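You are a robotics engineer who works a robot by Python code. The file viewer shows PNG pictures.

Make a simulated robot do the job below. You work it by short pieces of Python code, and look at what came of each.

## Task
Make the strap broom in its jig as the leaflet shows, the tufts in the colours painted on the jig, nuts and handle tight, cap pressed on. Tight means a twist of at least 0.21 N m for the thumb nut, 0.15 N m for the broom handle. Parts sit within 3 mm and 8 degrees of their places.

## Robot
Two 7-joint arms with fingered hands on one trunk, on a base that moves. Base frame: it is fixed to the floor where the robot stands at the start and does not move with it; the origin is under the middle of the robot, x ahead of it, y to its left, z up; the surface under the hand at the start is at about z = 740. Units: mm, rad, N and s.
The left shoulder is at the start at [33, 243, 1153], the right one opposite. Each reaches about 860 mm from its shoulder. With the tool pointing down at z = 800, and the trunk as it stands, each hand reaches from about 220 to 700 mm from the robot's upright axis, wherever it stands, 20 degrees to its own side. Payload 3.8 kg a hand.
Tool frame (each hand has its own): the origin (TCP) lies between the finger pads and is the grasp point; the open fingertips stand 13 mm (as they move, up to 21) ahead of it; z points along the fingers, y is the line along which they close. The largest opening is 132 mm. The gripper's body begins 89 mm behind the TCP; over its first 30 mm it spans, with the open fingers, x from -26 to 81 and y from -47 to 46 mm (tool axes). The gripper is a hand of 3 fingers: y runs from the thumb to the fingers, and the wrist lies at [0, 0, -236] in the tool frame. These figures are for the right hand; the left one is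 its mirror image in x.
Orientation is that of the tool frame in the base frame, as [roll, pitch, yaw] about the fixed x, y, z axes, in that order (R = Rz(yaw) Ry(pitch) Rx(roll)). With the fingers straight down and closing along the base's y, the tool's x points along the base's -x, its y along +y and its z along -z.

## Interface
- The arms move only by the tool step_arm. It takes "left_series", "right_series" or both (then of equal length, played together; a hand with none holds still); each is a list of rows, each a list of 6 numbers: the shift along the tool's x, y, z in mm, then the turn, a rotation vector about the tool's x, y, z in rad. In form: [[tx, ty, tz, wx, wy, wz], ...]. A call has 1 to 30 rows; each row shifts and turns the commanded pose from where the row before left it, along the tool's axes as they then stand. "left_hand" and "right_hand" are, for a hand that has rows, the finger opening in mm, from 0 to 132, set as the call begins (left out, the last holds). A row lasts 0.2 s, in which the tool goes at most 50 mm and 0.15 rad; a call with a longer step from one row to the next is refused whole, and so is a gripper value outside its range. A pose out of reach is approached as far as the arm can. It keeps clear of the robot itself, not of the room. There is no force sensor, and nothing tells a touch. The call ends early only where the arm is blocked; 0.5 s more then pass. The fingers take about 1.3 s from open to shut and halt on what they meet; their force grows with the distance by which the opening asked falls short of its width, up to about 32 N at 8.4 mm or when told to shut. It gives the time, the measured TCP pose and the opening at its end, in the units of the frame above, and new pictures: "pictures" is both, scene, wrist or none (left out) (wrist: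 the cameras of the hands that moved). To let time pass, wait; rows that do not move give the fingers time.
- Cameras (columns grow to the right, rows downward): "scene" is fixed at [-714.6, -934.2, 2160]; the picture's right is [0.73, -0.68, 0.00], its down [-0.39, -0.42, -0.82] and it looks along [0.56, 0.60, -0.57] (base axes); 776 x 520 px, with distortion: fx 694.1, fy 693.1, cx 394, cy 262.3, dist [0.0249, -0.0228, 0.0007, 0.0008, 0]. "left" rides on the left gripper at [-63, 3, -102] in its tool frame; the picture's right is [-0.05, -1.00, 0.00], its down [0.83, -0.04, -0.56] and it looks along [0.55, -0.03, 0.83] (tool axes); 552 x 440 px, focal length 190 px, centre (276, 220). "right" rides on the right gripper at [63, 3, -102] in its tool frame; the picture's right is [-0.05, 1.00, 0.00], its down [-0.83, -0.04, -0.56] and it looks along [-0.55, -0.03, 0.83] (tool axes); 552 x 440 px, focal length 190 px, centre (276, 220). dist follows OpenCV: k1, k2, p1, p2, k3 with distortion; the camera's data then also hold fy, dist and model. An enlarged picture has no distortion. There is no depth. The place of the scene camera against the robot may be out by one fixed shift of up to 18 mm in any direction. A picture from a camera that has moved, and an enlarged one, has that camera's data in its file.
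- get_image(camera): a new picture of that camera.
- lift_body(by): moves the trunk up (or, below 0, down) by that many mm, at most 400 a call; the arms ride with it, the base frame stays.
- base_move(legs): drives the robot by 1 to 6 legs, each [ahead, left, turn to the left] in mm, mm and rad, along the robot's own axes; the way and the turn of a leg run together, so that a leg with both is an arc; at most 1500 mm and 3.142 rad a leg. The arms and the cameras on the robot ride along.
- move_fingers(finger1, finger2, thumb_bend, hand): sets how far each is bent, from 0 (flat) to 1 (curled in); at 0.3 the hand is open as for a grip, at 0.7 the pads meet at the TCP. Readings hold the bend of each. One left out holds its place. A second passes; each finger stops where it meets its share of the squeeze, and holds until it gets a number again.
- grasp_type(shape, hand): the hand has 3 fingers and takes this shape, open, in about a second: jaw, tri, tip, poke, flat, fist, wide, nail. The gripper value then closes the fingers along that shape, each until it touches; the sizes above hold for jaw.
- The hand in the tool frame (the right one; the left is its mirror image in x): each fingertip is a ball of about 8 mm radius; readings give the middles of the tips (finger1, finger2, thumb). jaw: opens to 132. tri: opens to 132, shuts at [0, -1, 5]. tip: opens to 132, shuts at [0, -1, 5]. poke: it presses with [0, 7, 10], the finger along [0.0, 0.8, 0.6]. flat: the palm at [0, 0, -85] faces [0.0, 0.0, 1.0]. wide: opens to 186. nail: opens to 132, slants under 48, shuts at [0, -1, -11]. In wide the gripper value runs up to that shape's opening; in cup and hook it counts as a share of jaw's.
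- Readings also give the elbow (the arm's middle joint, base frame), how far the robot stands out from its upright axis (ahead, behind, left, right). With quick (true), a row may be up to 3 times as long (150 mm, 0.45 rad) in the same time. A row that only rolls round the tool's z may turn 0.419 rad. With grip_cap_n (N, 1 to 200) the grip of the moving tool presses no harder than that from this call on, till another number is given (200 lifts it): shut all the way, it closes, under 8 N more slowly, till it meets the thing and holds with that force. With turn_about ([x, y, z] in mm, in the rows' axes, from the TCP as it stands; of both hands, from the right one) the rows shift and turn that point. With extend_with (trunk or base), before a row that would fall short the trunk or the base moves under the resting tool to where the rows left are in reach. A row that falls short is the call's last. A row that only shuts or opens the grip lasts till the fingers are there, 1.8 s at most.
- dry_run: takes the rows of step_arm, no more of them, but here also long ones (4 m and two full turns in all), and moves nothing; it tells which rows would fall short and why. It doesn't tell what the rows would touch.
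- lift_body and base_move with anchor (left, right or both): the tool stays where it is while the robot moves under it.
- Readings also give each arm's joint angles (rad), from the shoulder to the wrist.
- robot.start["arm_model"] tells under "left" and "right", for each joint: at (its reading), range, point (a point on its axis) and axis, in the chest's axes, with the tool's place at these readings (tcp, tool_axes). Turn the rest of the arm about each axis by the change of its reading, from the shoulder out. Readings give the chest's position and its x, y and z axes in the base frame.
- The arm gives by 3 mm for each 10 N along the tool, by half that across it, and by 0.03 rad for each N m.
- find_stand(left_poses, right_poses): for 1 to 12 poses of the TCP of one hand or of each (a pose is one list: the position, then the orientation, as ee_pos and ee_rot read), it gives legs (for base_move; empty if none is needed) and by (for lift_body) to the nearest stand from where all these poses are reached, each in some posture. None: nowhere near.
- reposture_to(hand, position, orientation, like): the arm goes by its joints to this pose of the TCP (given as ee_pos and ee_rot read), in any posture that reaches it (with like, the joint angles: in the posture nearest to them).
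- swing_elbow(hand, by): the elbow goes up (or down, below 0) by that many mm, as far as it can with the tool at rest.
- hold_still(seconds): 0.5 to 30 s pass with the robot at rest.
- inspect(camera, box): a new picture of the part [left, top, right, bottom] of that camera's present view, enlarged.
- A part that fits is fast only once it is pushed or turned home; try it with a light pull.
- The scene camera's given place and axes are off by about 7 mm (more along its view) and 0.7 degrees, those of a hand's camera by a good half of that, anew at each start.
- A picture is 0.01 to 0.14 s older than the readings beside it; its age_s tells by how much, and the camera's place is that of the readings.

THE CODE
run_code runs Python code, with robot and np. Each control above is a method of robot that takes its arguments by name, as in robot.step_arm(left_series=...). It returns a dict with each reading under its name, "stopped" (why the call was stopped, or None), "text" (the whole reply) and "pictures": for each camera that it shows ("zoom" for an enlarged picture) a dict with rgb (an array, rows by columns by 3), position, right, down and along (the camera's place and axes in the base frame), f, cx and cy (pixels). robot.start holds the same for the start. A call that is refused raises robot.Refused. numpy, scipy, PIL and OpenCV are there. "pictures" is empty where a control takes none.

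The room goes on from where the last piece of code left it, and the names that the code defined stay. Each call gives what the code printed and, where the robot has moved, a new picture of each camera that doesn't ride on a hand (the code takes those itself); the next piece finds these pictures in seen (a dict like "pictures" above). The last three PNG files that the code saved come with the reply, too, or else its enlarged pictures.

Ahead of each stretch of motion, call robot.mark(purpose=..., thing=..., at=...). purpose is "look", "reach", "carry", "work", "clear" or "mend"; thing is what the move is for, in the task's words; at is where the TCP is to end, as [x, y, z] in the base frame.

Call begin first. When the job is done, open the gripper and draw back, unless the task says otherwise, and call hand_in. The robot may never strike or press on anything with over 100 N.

Request:
begin()

```text
The code runs in /workdir/runs/start0.
t: 0.0
left_ee_pos: [382.6, 496.2, 1009.8]
left_ee_rot: [-3.141, -0.001, -3.14]
left_opening: 132.1
left_shape: jaw
left_bend: [0.3, 0.3, 0.3]
left_fingertips: [[-12.1, 73.4, 5.0], [11.4, 74.0, 4.7], [-0.4, -75.1, 5.2]]
left_joint angles: [0.37, 1.848, -0.056, 1.763, -1.299, 1.567, -1.293]
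left_elbow: [86.5, 550.5, 1237.2]
right_ee_pos: [373.2, 3.7, 1064.8]
right_ee_rot: [3.139, 0.001, 3.14]
right_opening: 132.1
right_shape: jaw
right_bend: [0.3, 0.3, 0.3]
right_fingertips: [[11.5, 74.5, 4.9], [-11.2, 74.1, 4.9], [-0.2, -75.3, 3.9]]
right_joint angles: [1.918, 0.675, -1.079, 1.857, 1.819, -1.752, 0.07]
right_elbow: [364.2, -288.1, 1238.9]
trunk travel left (down, up): [-453.0, 28.0]
robot x, y, heading: [0.5, -2.6, -0.001]
stands out: [469.0, 280.0, 618.0, 347.0]
chest position: [6.6, -0.1, 1158.6]
chest axes: [[0.9684, 0.0, -0.2494], [0.0, 1.0, 0.0], [0.2494, 0.0, 0.9684]]
at 0 s; pictures: scene
```

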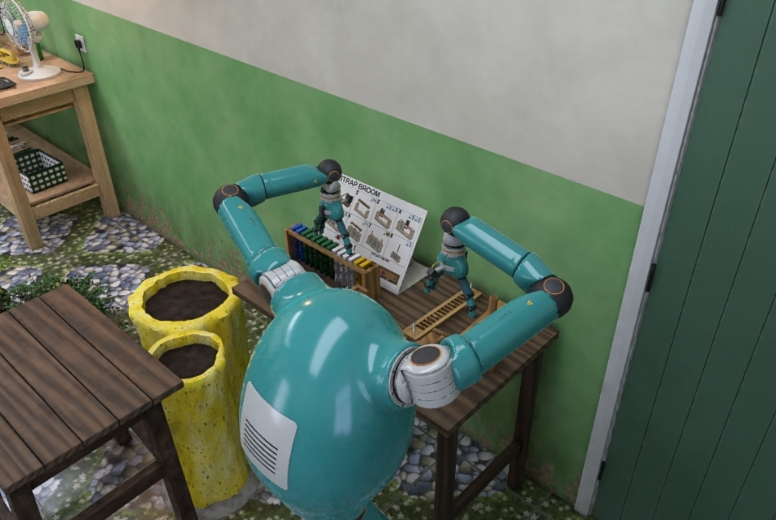

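```python
from PIL import Image
import json
def save(p,name,s=1):
    im=Image.fromarray(p['rgb'].astype(np.uint8))
    if s!=1: im=im.resize((int(im.width*s),int(im.height*s)),Image.LANCZOS)
    im.save(name)
print(robot.start.keys())
print(robot.start['arm_model'])
z=robot.inspect(camera='scene',box=[330,165,440,300]); 
print(z['text'])
save(z['pictures']['zoom'],'a.png')
L0=robot.get_image(camera='left')['pictures']['left'];R0=robot.get_image(camera='right')['pictures']['right']
save(L0,'l.png',2);save(R0,'r.png',2)
print({k:v for k,v in L0.items() if k!='rgb'})
print({k:v for k,v in R0.items() if k!='rgb'})
```

```text
dict_keys(['stopped', 'text', 't', 'left_ee_pos', 'left_ee_rot', 'left_opening', 'left_shape', 'left_bend', 'left_fingertips', 'left_joint angles', 'left_elbow', 'right_ee_pos', 'right_ee_rot', 'right_opening', 'right_shape', 'right_bend', 'right_fingertips', 'right_joint angles', 'right_elbow', 'trunk travel left (down, up)', 'robot x, y, heading', 'stands out', 'chest position', 'chest axes', 'pictures', 'arm_model'])
{'left': {'at': [0.36931, 1.8483, -0.05637, 1.76208, -1.29852, 1.56678, -1.29399], 'range': [[-1.15192, 2.96706], [-0.40143, 2.56563], [-2.56563, 2.56563], [0.03491, 2.51327], [-2.86234, 2.86234], [-2.00713, 2.00713], [-3.00197, 3.00197]], 'point': [[20.0, 173.9, 0.0], [27.4, 242.5, 1.3], [28.1, 335.5, 28.0], [58.1, 549.7, 98.8], [152.5, 551.1, 130.9], [341.2, 495.7, 178.7], [354.9, 495.7, 125.4]], 'axis': [[0.0, -0.9553, -0.2955], [0.9326, -0.1067, 0.3448], [-0.0081, -0.9613, -0.2754], [0.3078, 0.2597, -0.9153], [-0.9325, 0.2733, -0.236], [0.2647, 0.9619, 0.0682], [-0.2494, 0.0, 0.9684]], 'slides': [False, False, False, False, False, False, False], 'tcp': [400.2, 495.7, -50.2], 'tool_axes': [[-0.9684, 0.0, -0.2494], [0.0, 1.0, 0.0], [0.2494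, 0.0, -0.9684]]}, 'right': {'at': [1.91794, 0.67579, -1.07826, 1.85738, 1.81828, -1.75318, 0.06981], 'range': [[-1.15192, 2.96706], [-0.40143, 2.56563], [-2.56563, 2.56563], [0.03491, 2.51327], [-2.86234, 2.86234], [-2.00713, 2.00713], [-3.00197, 3.00197]], 'point': [[20.0, -173.9, 0.0], [39.2, -234.8, 26.1], [123.8, -259.7, 65.9], [325.4, -289.7, 167.1], [341.0, -195.7, 196.4], [318.7, 2.9, 228.7], [332.4, 2.9, 175.4]], 'axis': [[0.0, -0.9553, 0.2955], [0.3403, -0.2779, -0.8983], [0.8747, -0.2571, 0.4108], [-0.463, -0.1928, 0.8651], [-0.11, 0.981, 0.1598], [0.9661, 0.0678, 0.249], [0.2495, 0.0009, -0.9684]], 'slides': [False, False, False, False, False, False, False], 'tcp': [377.7, 3.1, -0.2], 'tool_axes': [[-0.9684, 0.0019, -0.2495], [0.0017, 1.0, 0.0013], [0.2495, 0.0009, -0.9684]]}}
3.85 times; it has an f, cx and cy of its own
{'position': array([ 444.2,  499.6, 1111.8]), 'right': array([ 5.140e-02, -9.987e-01,  5.000e-04]), 'down': array([-0.8311, -0.0425,  0.5544]), 'along': array([-0.5537, -0.0289, -0.8323]), 'f': 189.7, 'cx': 276.0, 'cy': 220.0, 'age_s': 0.026}
{'position': array([ 309. ,    5.5, 1165.8]), 'right': array([5.390e-02, 9.985e-01, 3.000e-04]), 'down': array([ 0.8298, -0.045 ,  0.5563]), 'along': array([ 0.5555, -0.0298, -0.831 ]), 'f': 189.7, 'cx': 276.0, 'cy': 220.0, 'age_s': 0.047}
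at 0 s; pictures: a.png, l.png, r.png
```

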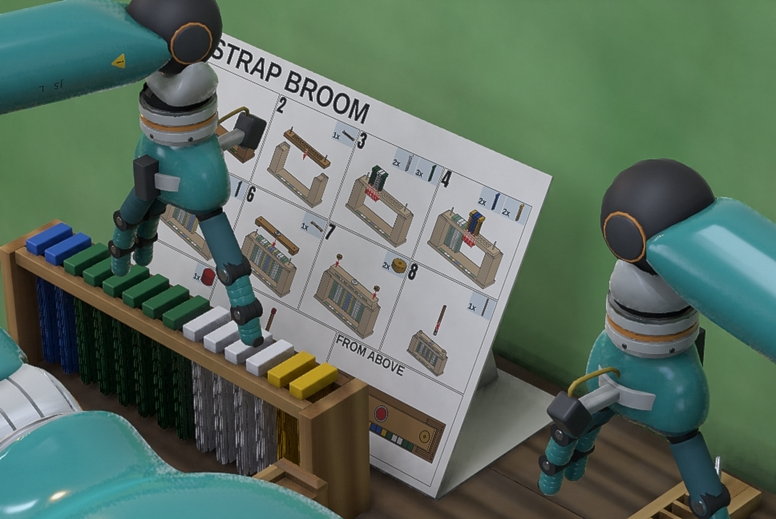

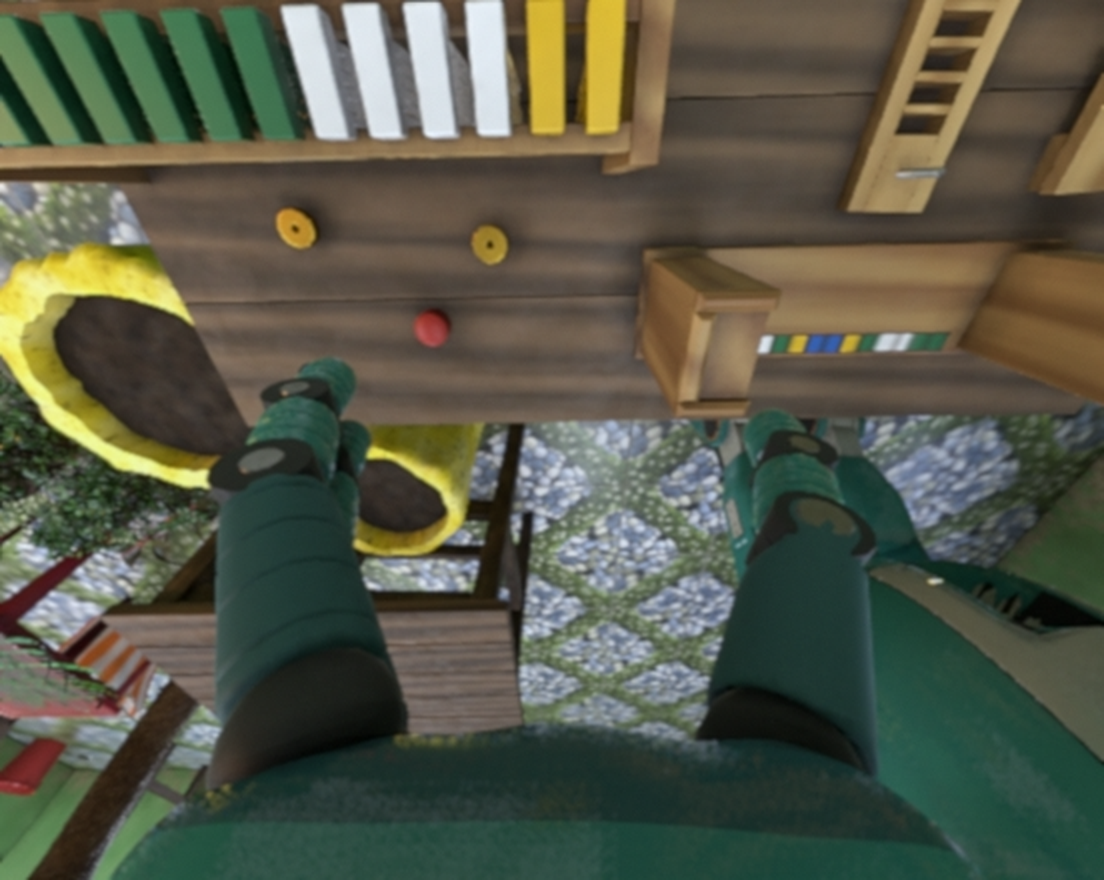

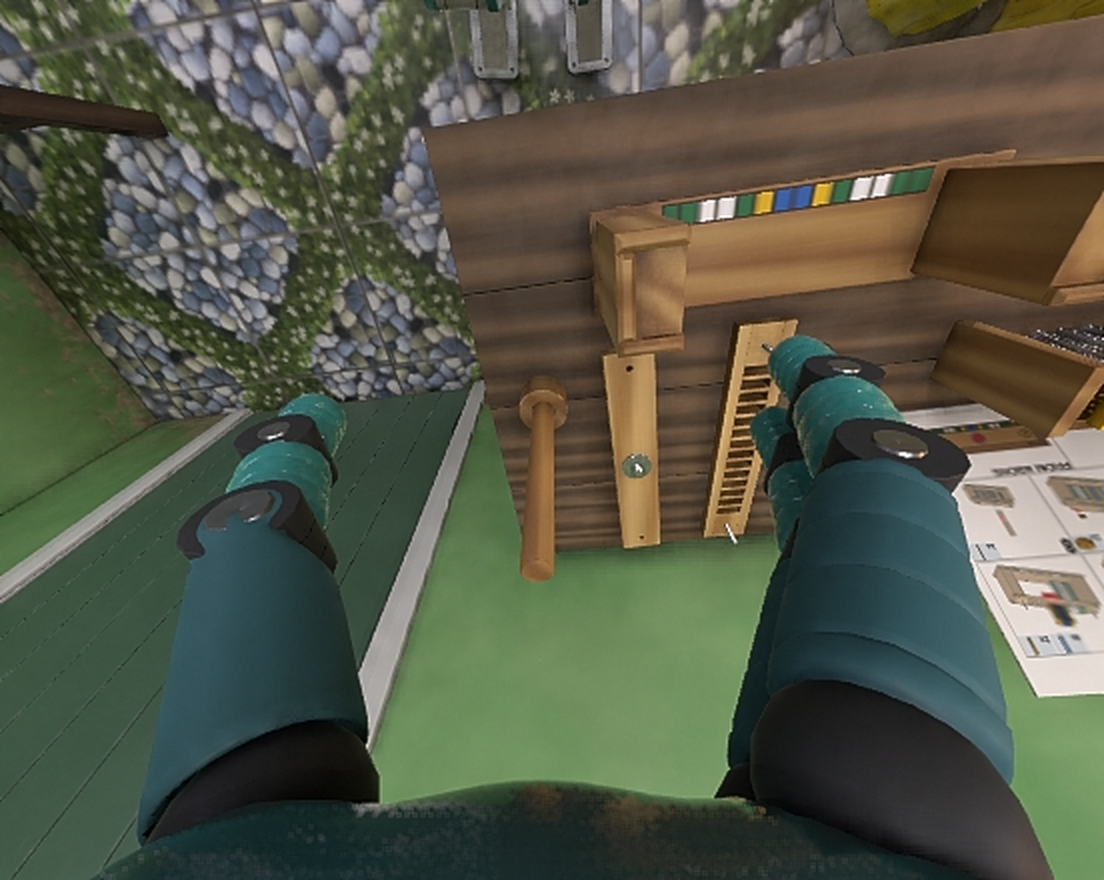

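```python
def zoom(cam,box,name=None,s=1):
    z=robot.inspect(camera=cam,box=box)['pictures']['zoom']
    if name: save(z,name,s)
    return z
zoom('scene',[345,175,410,235],'a.png',1.5)
zoom('scene',[370,195,430,255],'b.png',1.5)
zoom('scene',[350,225,420,295],'c.png',1.5)
```

```text
at 0 s; pictures: a.png, b.png, c.png
```

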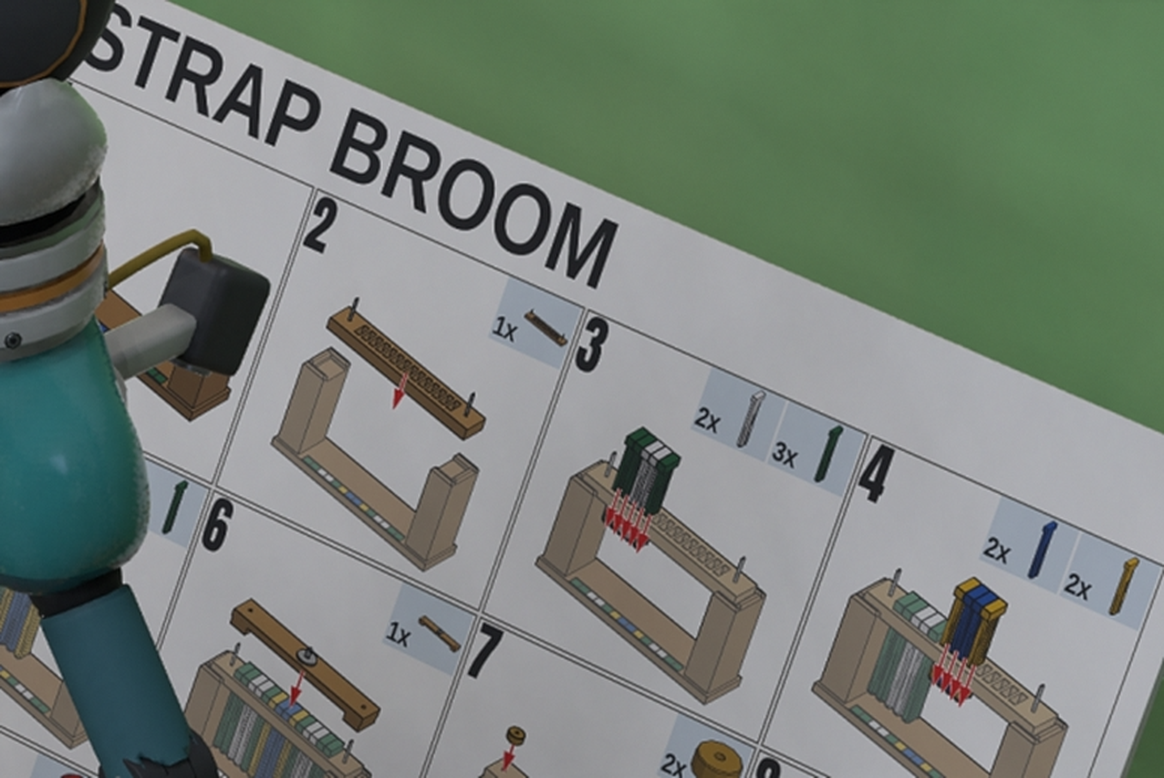

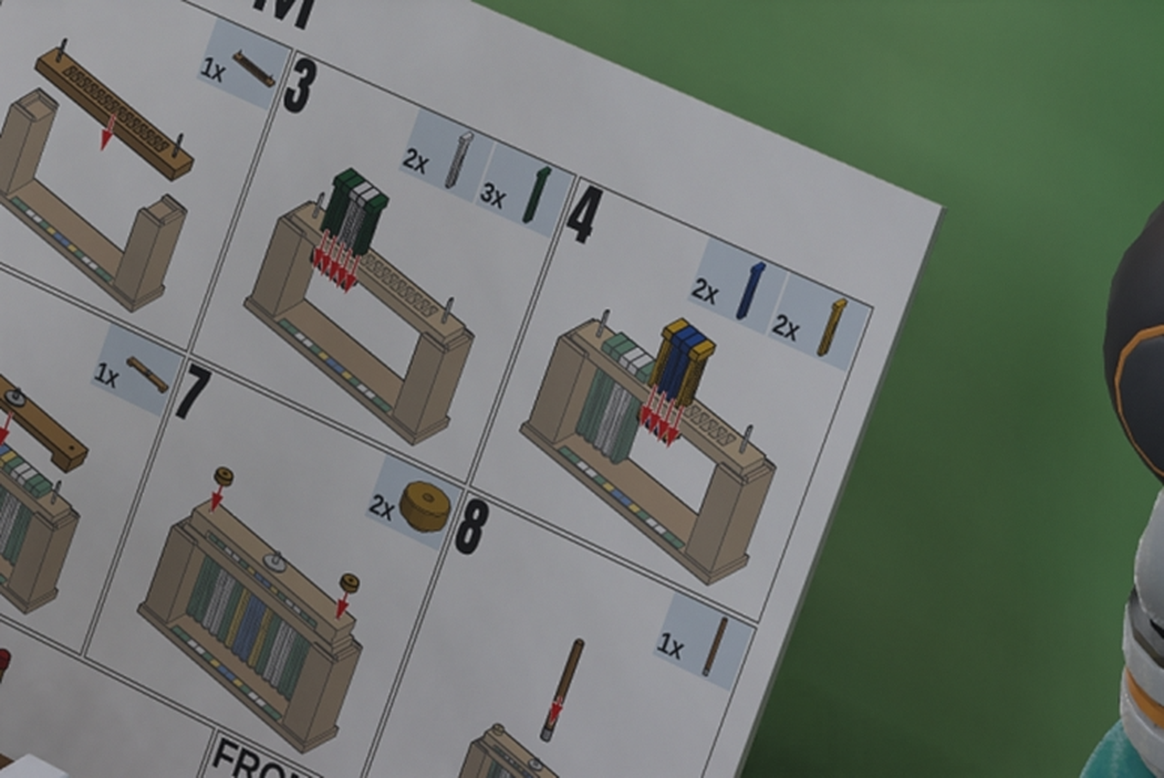

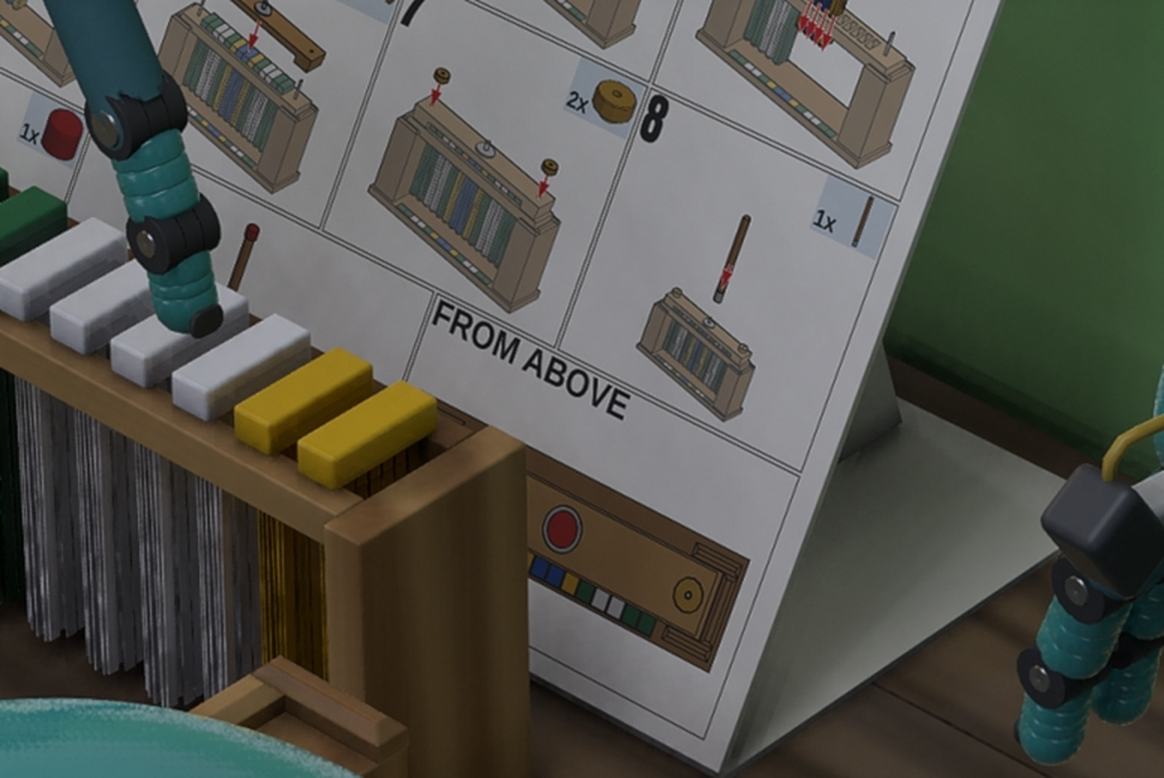

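```python
zR1=zoom('right',[250,160,410,290],'a.png',1.8)
zR2=zoom('right',[285,60,425,180],'b.png',1.8)
zR3=zoom('right',[412,60,552,180],'c.png',1.8)
print({k:v for k,v in zR1.items() if k!='rgb'}, zR1['rgb'].shape)
```

```text
{'position': array([ 309. ,    5.5, 1165.8]), 'right': array([5.390e-02, 9.985e-01, 3.000e-04]), 'down': array([ 0.8298, -0.045 ,  0.5563]), 'along': array([ 0.5555, -0.0298, -0.831 ]), 'f': 642.1, 'cx': 93.2, 'cy': 203.1, 'age_s': 0.047} (440, 552, 3)
at 0 s; pictures: a.png, b.png, c.png
```

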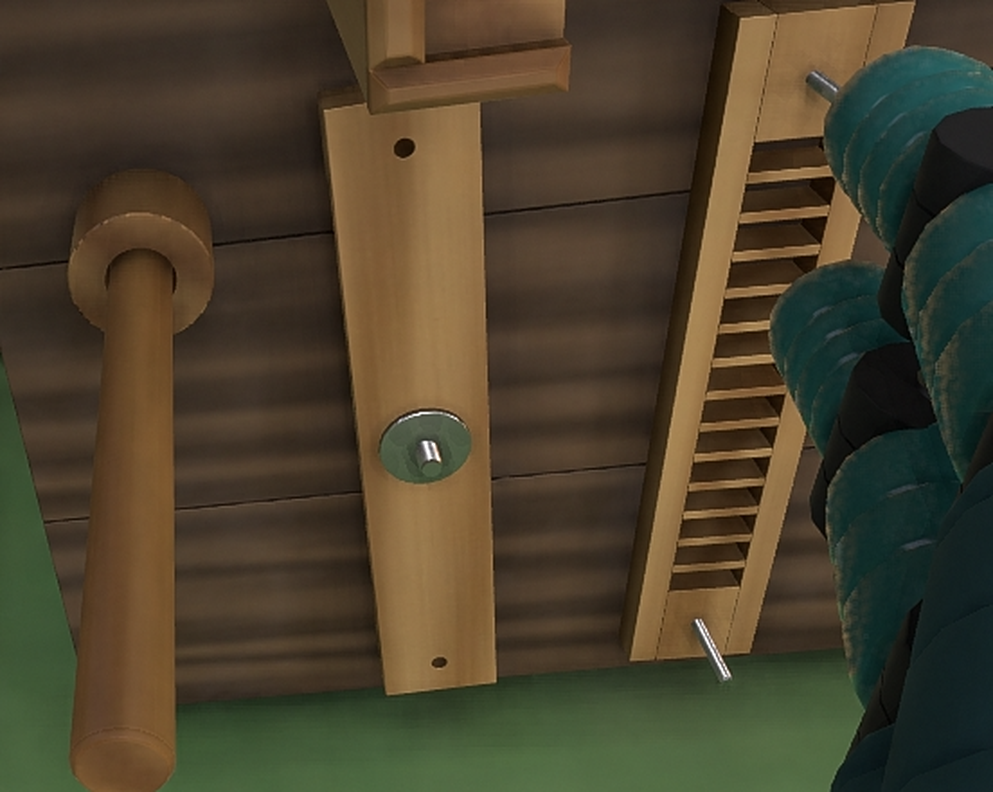

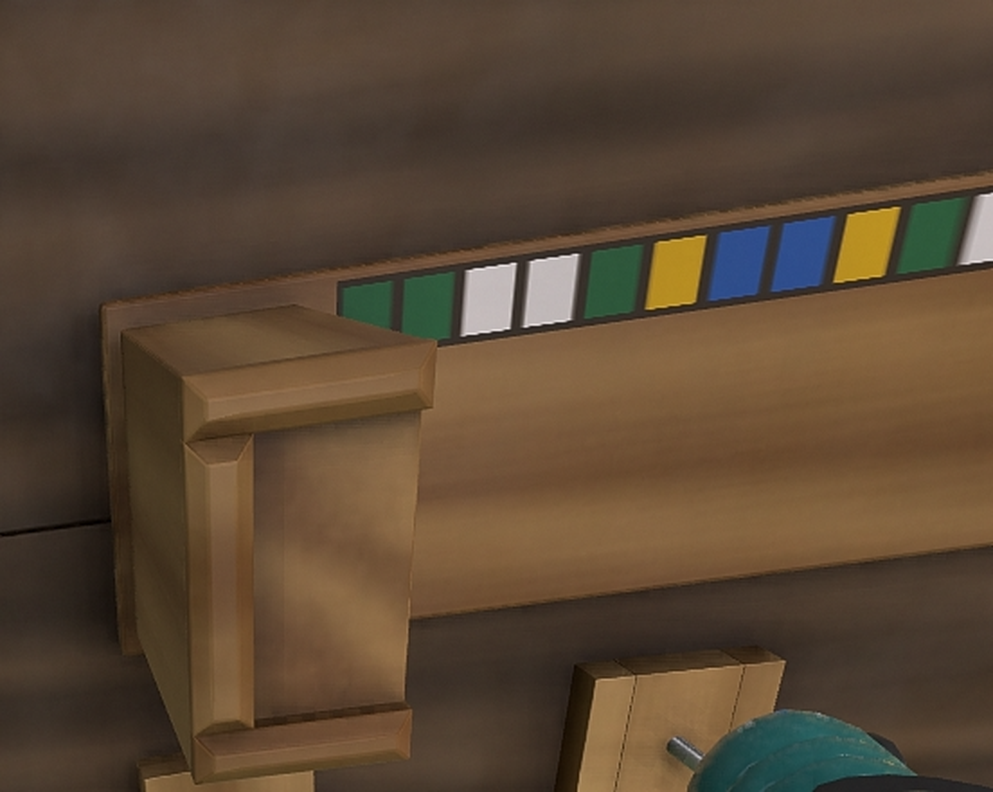

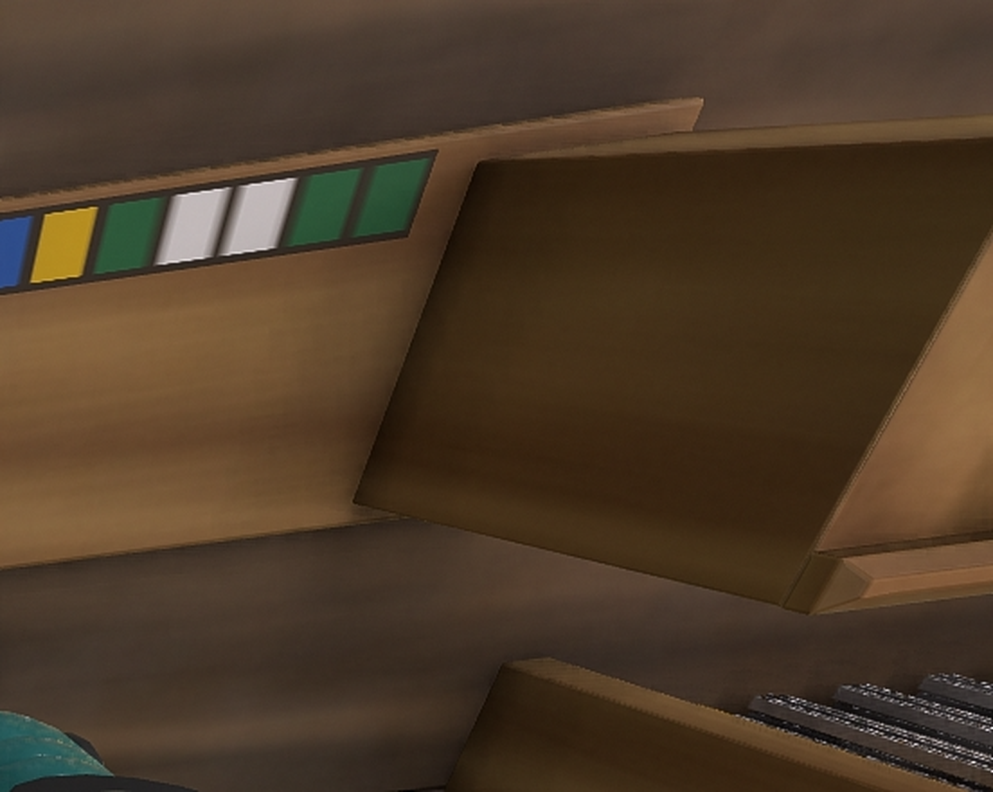

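```python
zS1=zoom('scene',[395,270,515,360],'a.png',1.5)
zS2=zoom('scene',[275,210,395,300],'b.png',1.5)
zL1=zoom('left',[300,90,552,230],'c.png',2)
print({k:v for k,v in zS1.items() if k!='rgb'}, zS1['rgb'].shape)
print({k:v for k,v in robot.start['pictures']['scene'].items() if k!='rgb'})
```

```text
{'position': array([-714.6, -934.2, 2160. ]), 'right': array([ 0.731 , -0.6824,  0.    ]), 'down': array([-0.3898, -0.4176, -0.8208]), 'along': array([ 0.56  ,  0.6   , -0.5713]), 'f': 4002.2, 'cx': 36.8, 'cy': -44.5, 'age_s': 0.02} (519, 776, 3)
{'position': array([-714.6, -934.2, 2160. ]), 'right': array([ 0.731 , -0.6824,  0.    ]), 'down': array([-0.3898, -0.4176, -0.8208]), 'along': array([ 0.56  ,  0.6   , -0.5713]), 'f': 694.1, 'cx': 394.0, 'cy': 262.3, 'fy': 693.1, 'dist': array([ 0.0249, -0.0228,  0.0007,  0.0008,  0.    ]), 'model': 'radial', 'age_s': 0.02}
at 0 s; pictures: a.png, b.png, c.png
```

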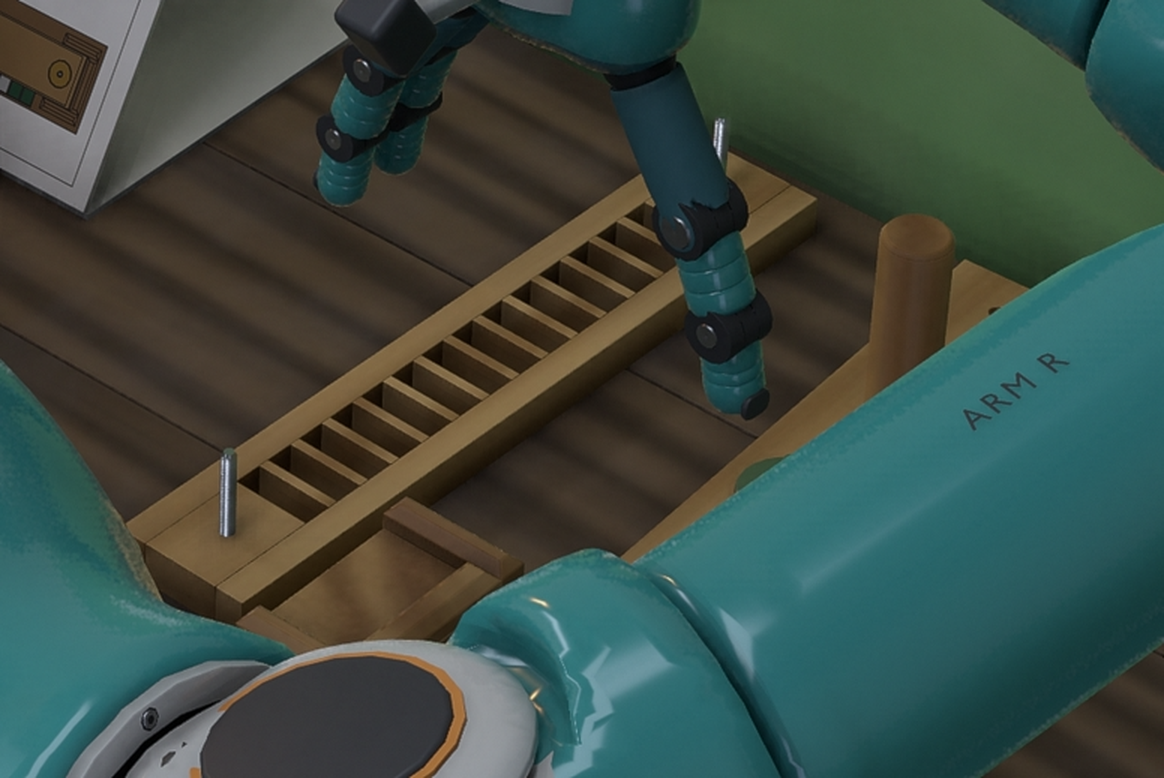

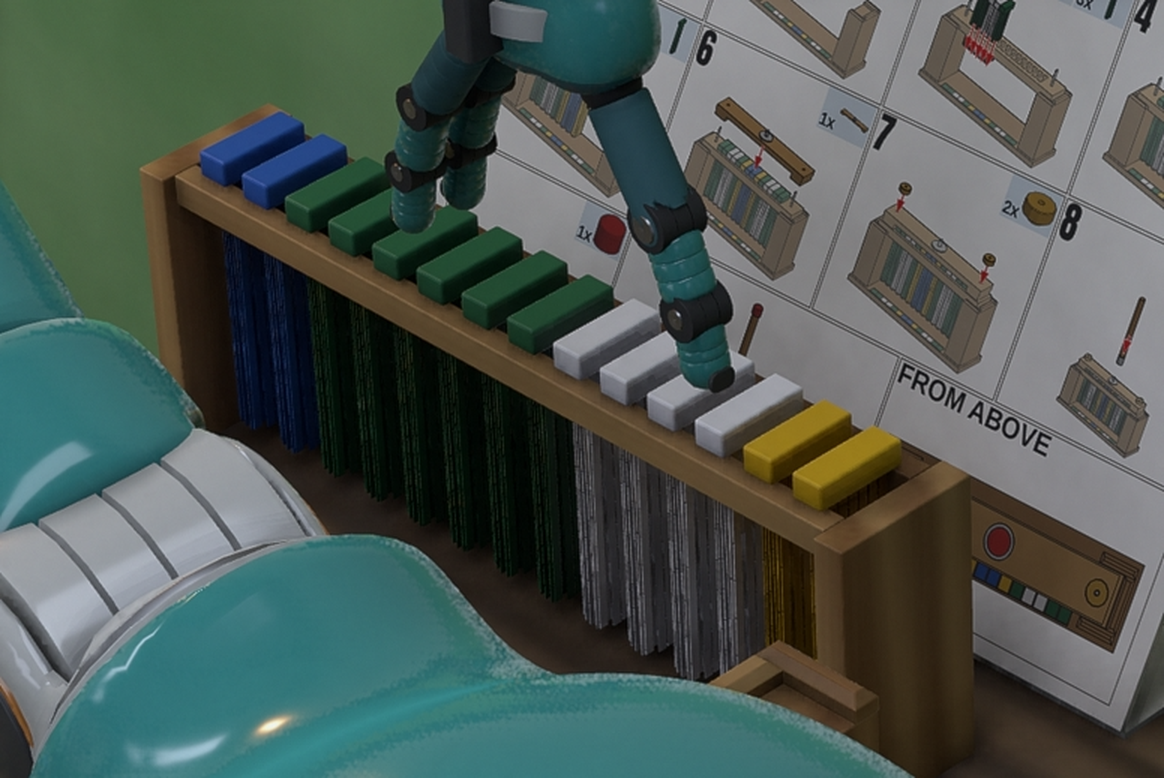

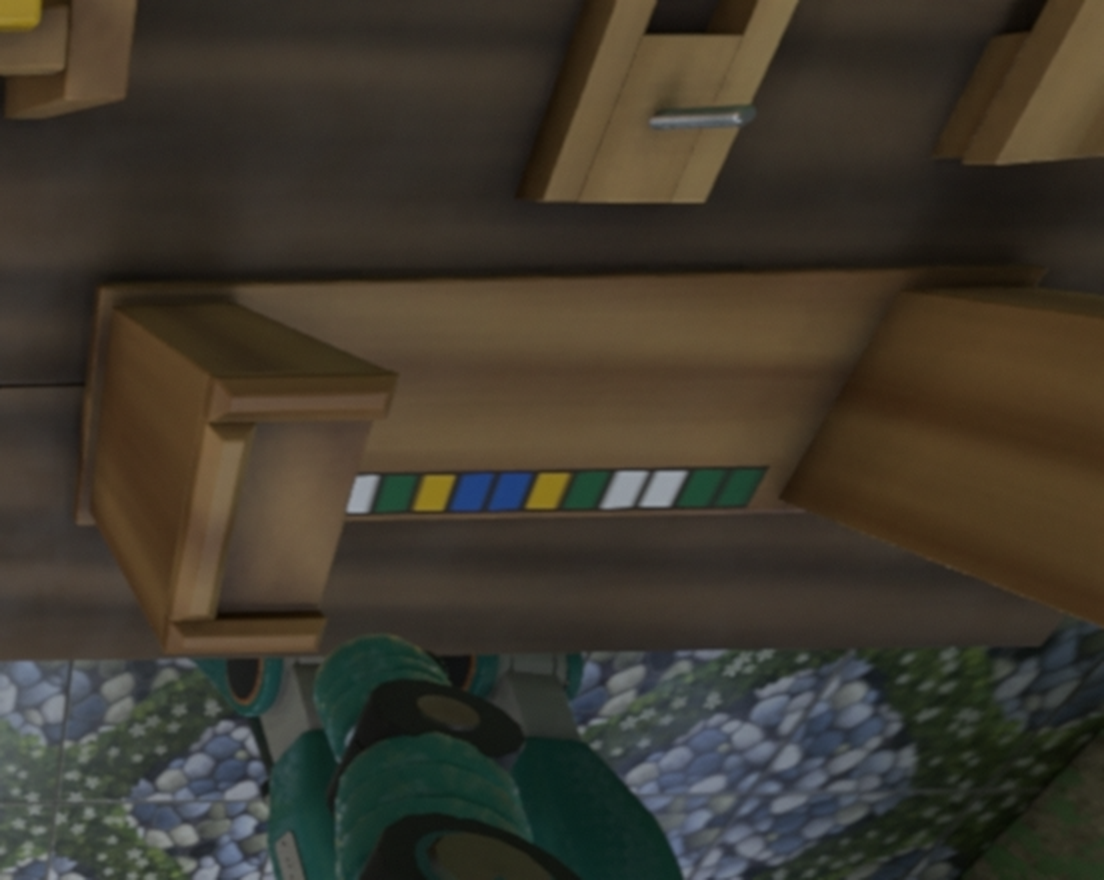

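```python
np.set_printoptions(precision=1,suppress=True,linewidth=160)
from scipy.spatial.transform import Rotation as Rot
def ray(p,u,v,s=1):
    # pixel in picture scaled by s
    u=(u+0.5)/s-0.5; v=(v+0.5)/s-0.5
    d=np.array(p['along'])+np.array(p['right'])*(u-p['cx'])/p['f']+np.array(p['down'])*(v-p['cy'])/p['f']
    return np.array(p['position'],float),d/np.linalg.norm(d)
def tri(*rs):
    A=np.zeros((3,3));b=np.zeros(3)
    for o,d in rs:
        M=np.eye(3)-np.outer(d,d);A+=M;b+=M@o
    x=np.linalg.solve(A,b)
    return x,np.array([np.linalg.norm(np.cross(x-o,d)) for o,d in rs])
def onz(r,z):
    o,d=r;return o+d*(z-o[2])/d[2]
def proj(p,X,s=1):
    d=np.array(X,float)-p['position']
    u=p['cx']+p['f']*(d@p['right'])/(d@p['along']);v=p['cy']+p['f']*(d@p['down'])/(d@p['along'])
    return np.array([(u+0.5)*s-0.5,(v+0.5)*s-0.5])
print('stud near base',tri(ray(zS1,228,535,1.5),ray(zL1,654,122,2),ray(zR1,812,76,1.8)))
print('stud near base LR',tri(ray(zL1,654,122,2),ray(zR1,812,76,1.8)))
print('stud near top',tri(ray(zS1,229,452,1.5),ray(zL1,747,115,2)))
print('stud far top',tri(ray(zS1,721,121,1.5),ray(zR1,726,678,1.8)))
print('comb near left',tri(ray(zL1,540,201,2),ray(zR2,785,659,1.8)))
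print('comb near right',tri(ray(zL1,705,203,2),ray(zR2,597,680,1.8)),tri(ray(zL1,705,203,2),ray(zR2,597,680,1.8),ray(zS1,240,603,1.5)))
print('comb far right',tri(ray(zS1,817,198,1.5),ray(zR1,631,660,1.8)))
print('strip right end near',tri(ray(zL1,748,507,2),ray(zR2,338,282,1.8)))
print('base left near corner',tri(ray(zL1,78,523,2),ray(zR3,702,98,1.8)))
print('base right far corner',tri(ray(zL1,1047,268,2),ray(zR2,120,652,1.8)))
print('right tower inner near base',tri(ray(zL1,781,497,2),ray(zR2,297,305,1.8)))
print('left tower rim far inner',tri(ray(zL1,397,373,2),ray(zR3,810,613,1.8)))
print('left tower seat far inner',tri(ray(zL1,372,422,2),ray(zR3,815,552,1.8)))
```

```text
stud near base (array([465.1, 232.4, 749.2]), array([7.5, 3.1, 6. ]))
stud near base LR (array([467.2, 233. , 755.5]), array([1.3, 1.3]))
stud near top (array([463.2, 230.5, 785.3]), array([5., 5.]))
stud far top (array([713.5, 226.1, 814.4]), array([7.8, 7.8]))
comb near left (array([441.4, 262. , 755.7]), array([0.7, 0.7]))
comb near right (array([444.2, 201.9, 756.9]), array([1.1, 1.1])) (array([441.7, 201.4, 750.6]), array([3.6, 5.9, 7.9]))
comb far right (array([756.8, 209.8, 764. ]), array([7.7, 7.7]))
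strip right end near (array([329.5, 107.1, 749.6]), array([0., 0.]))
base left near corner (array([305.6, 409.2, 750.8]), array([1.3, 1.3]))
base right far corner (array([429.7,  47. , 747. ]), array([1., 1.]))
right tower inner near base (array([334.7,  95.8, 750.2]), array([0.3, 0.3]))
left tower rim far inner (array([401.6, 364.4, 880.3]), array([0.3, 0.3]))
left tower seat far inner (array([388.6, 363.2, 875.4]), array([0.8, 0.8]))
at 0 s; pictures: none, as the robot has not moved
```

```python
def P(name,p,u,v,s,z): 
    x=onz(ray(p,u,v,s),z); print(name,x); return x
for n,(u,v) in dict(nearL=(785,659),nearR=(597,680)).items(): P('comb '+n,zR2,u,v,1.8,756)
for n,(u,v) in dict(farR=(631,660),farL=(751,653),studN=(812,76),studF=(698,622),slotN_R=(755,141),slotF_R=(671,590),slotF_L=(738,587)).items(): P('comb '+n,zR1,u,v,1.8,756)
print('bar near left top', tri(ray(zL1,995,164,2),ray(zR1,480,102,1.8)))
for n,(u,v) in dict(farR=(387,694),farL=(497,683),holeN=(404,148),holeF=(439,662),nearR=(324,110),wash=(425,447)).items(): P('bar '+n,zR1,u,v,1.8,762)
print('handle top',tri(ray(zS1,916,236,1.5),ray(zR1,123,762,1.8)))
P('handle stand',zR1,141,272,1.8,775)
for n,(u,v) in dict(a=(184,377),b=(436,342),c=(411,757),d=(193,783),seat1=(254,433),seat2=(421,411),seat3=(405,703),seat4=(254,720)).items(): P('Rtower '+n,zR2,u,v,1.8,876)
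for n,(u,v) in dict(a=(212,378),b=(397,373),c=(321,648),d=(165,652),seat1=(254,423),seat2=(372,422),seat3=(323,612),seat4=(218,615)).items(): P('Ltower '+n,zL1,u,v,2,876)
for n,(u,v) in dict(nut1=(296,228),nut2=(490,245),cap=(432,328)).items(): P(n,L0,u,v,2,752)
print('tuft y1 near corner', tri(ray(L0,620,133,2),ray(zS2,822,490,1.5)))
for n,(u,v) in dict(y1=(603,133),y2=(546,133),w1=(492,135),w2=(437,137),w3=(381,138),w4=(330,139),g1=(278,140),g2=(222,141)).items(): P(n,L0,u,v,2,895)
zL2=zoom('left',[130,0,350,100],'a.png',2)
zL3=zoom('left',[120,90,280,190],'b.png',2)
```

```text
comb nearL [442.  261.7 756. ]
comb nearR [445.6 202.2 756. ]
comb farR [777.5 218.7 756. ]
comb farL [775.6 279.1 756. ]
comb studN [468.3 232.6 756. ]
comb studF [751.5 247.6 756. ]
comb slotN_R [492.9 217.5 756. ]
comb slotF_R [728.3 229.9 756. ]
comb slotF_L [728.  262.2 756. ]
bar near left top (array([464. , 111. , 764.1]), array([4.4, 4.4]))
bar farR [789.7  93.4 762. ]
bar farL [784.3 149.5 762. ]
bar holeN [485.9  84.2 762. ]
bar holeF [766.9 118.5 762. ]
bar nearR [469.4  54.1 762. ]
bar wash [628.  101.8 762. ]
handle top (array([517.7, -17. , 998.3]), array([6.4, 6.4]))
handle stand [526.1 -16.6 775. ]
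Rtower a [338.2  46.6 876. ]
Rtower b [334.7  97.1 876. ]
Rtower c [422.  104.1 876. ]
Rtower d [425.7  52.1 876. ]
Rtower seat1 [349.4  61.6 876. ]
Rtower seat2 [347.1  95.8 876. ]
Rtower seat3 [408.7 100.9 876. ]
Rtower seat4 [410.8  65.8 876. ]
Ltower a [397.3 411.3 876. ]
Ltower b [401.1 361.8 876. ]
Ltower c [316.1 353.7 876. ]
Ltower d [312.  404.3 876. ]
Ltower seat1 [386.1 396.5 876. ]
Ltower seat2 [388.  363.8 876. ]
Ltower seat3 [329.1 357.5 876. ]
Ltower seat4 [326.3 390.5 876. ]
nut1 [405.5 710.5 752. ]
nut2 [401.1 550.3 752. ]
cap [327.4 608.2 752. ]
tuft y1 near corner (array([464.5, 469.9, 870.1]), array([4.9, 4.9]))
y1 [465.6 478.1 895. ]
y2 [464.3 503.4 895. ]
w1 [462.4 527.5 895. ]
w2 [460.4 552.1 895. ]
w3 [458.8 577.2 895. ]
w4 [457.2 600.2 895. ]
g1 [455.7 623.6 895. ]
g2 [454.  648.9 895. ]
at 0 s; pictures: a.png, b.png
```

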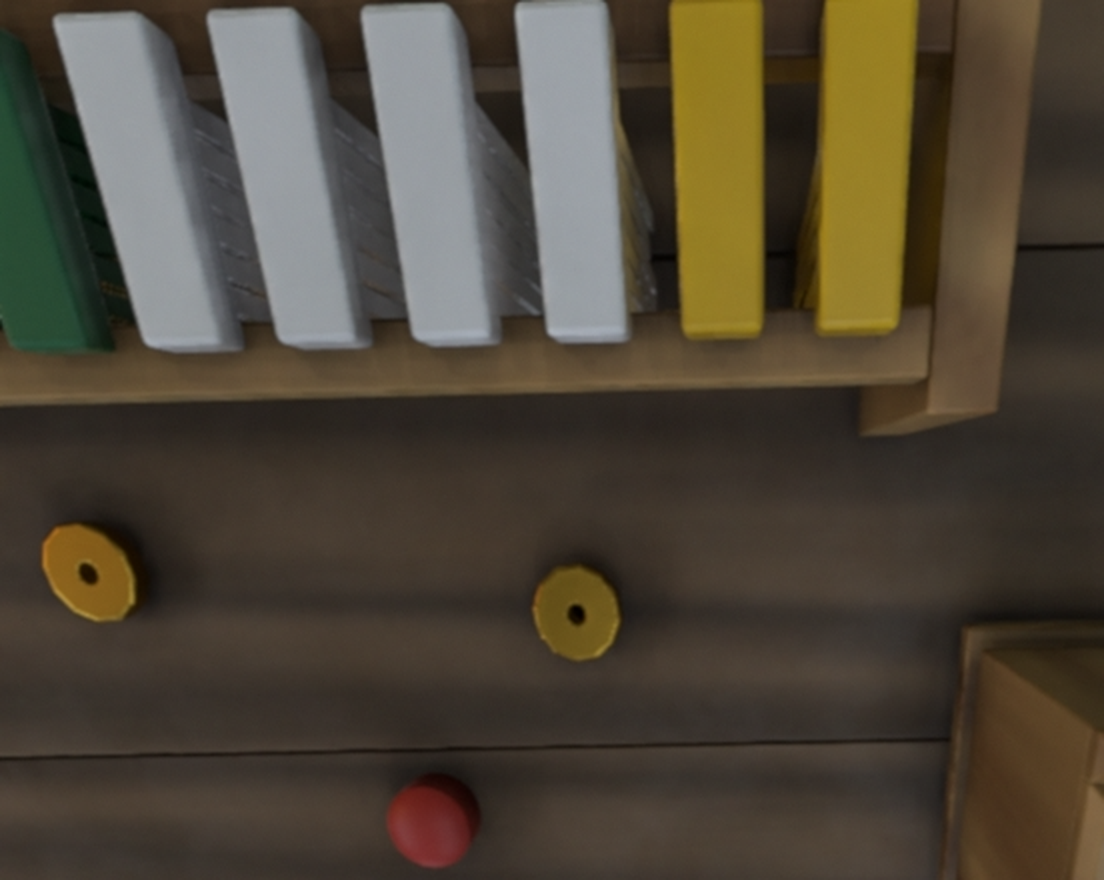

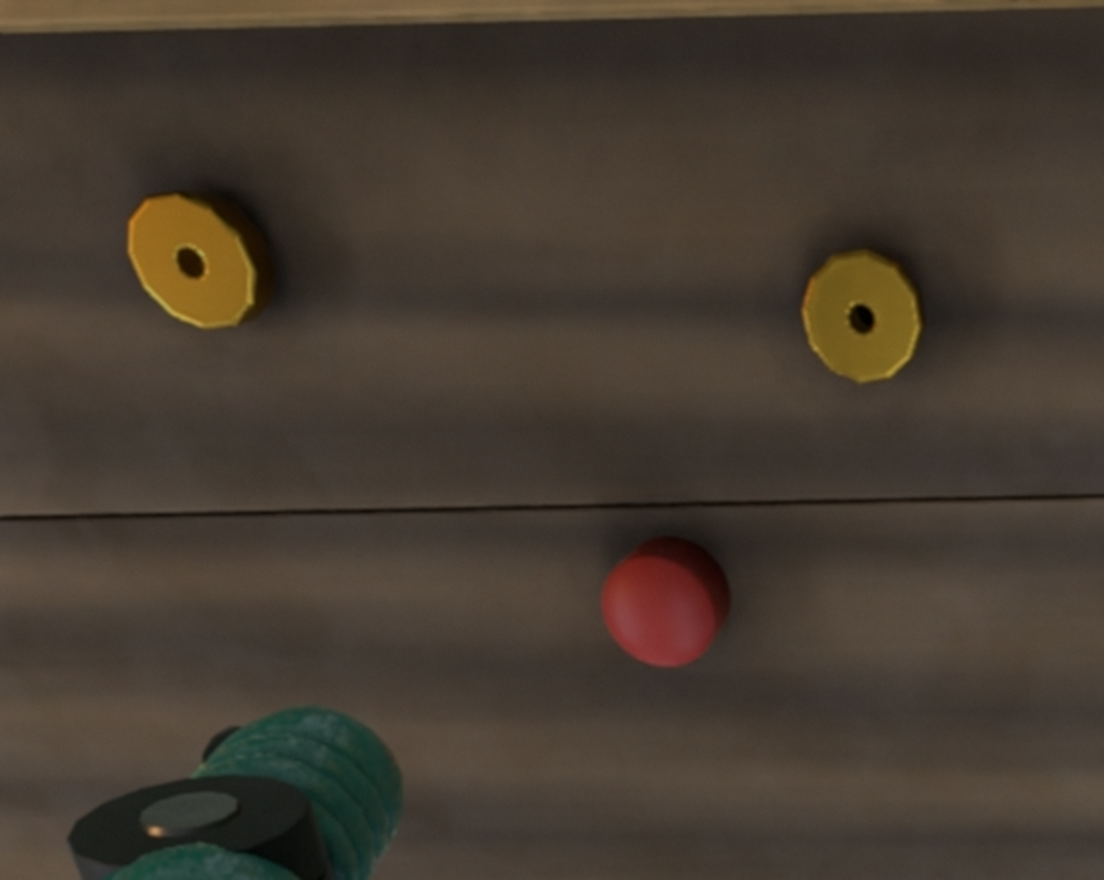

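```python
def Rdown(yaw):
    # yaw 0: tool y along base +y, z down
    return Rot.from_euler('z',yaw).as_matrix()@np.diag([-1.,1,-1])
def pose(p,R): return list(map(float,p))+list(map(float,Rot.from_matrix(R).as_euler('xyz')))
h=np.pi/2
Lp=[pose([610,240,760],Rdown(0.05)),pose([368,229,900],Rdown(h+.07)),pose([490,478,900],Rdown(h+.07)),pose([470,805,895],Rdown(h+.07)),pose([470,805,1040],Rdown(h+.07)),
    pose([405,710,755],Rdown(h)),pose([327,608,760],Rdown(h)),pose([378,88,930],Rdown(h)),pose([378,118,1040],Rdown(h))]
Rp=[pose([627,101,770],Rdown(0.12)),pose([526,-17,980],Rdown(0)),pose([368,229,1190],Rdown(0)),pose([368,229,950],Rdown(h))]
print(robot.find_stand(left_poses=Lp,right_poses=Rp)['text'])
print(robot.find_stand(left_poses=Lp[1:],right_poses=Rp[1:])['text'])
print(robot.find_stand(left_poses=Lp[1:])['text'])
print(robot.find_stand(left_poses=Lp[:2])['text'])
print(robot.find_stand(left_poses=Lp[2:5]+Lp[-1:])['text'])
zS3=zoom('scene',[120,230,420,520],'a.png',1.5)
zL4=zoom('left',[0,0,200,160],'b.png',2)
```

```text
legs: [[75.0, 225.0, 0.0]]
by: -100.0
legs: [[75.0, 225.0, 0.0]]
by: -100.0
legs: [[75.0, 225.0, 0.0]]
by: -100.0
legs: [[0.0, 0.0, -0.262]]
by: -100.0
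legs: [[150.0, 225.0, 0.0]]
by: 0.0
at 0 s; pictures: scene, a.png, b.png
```

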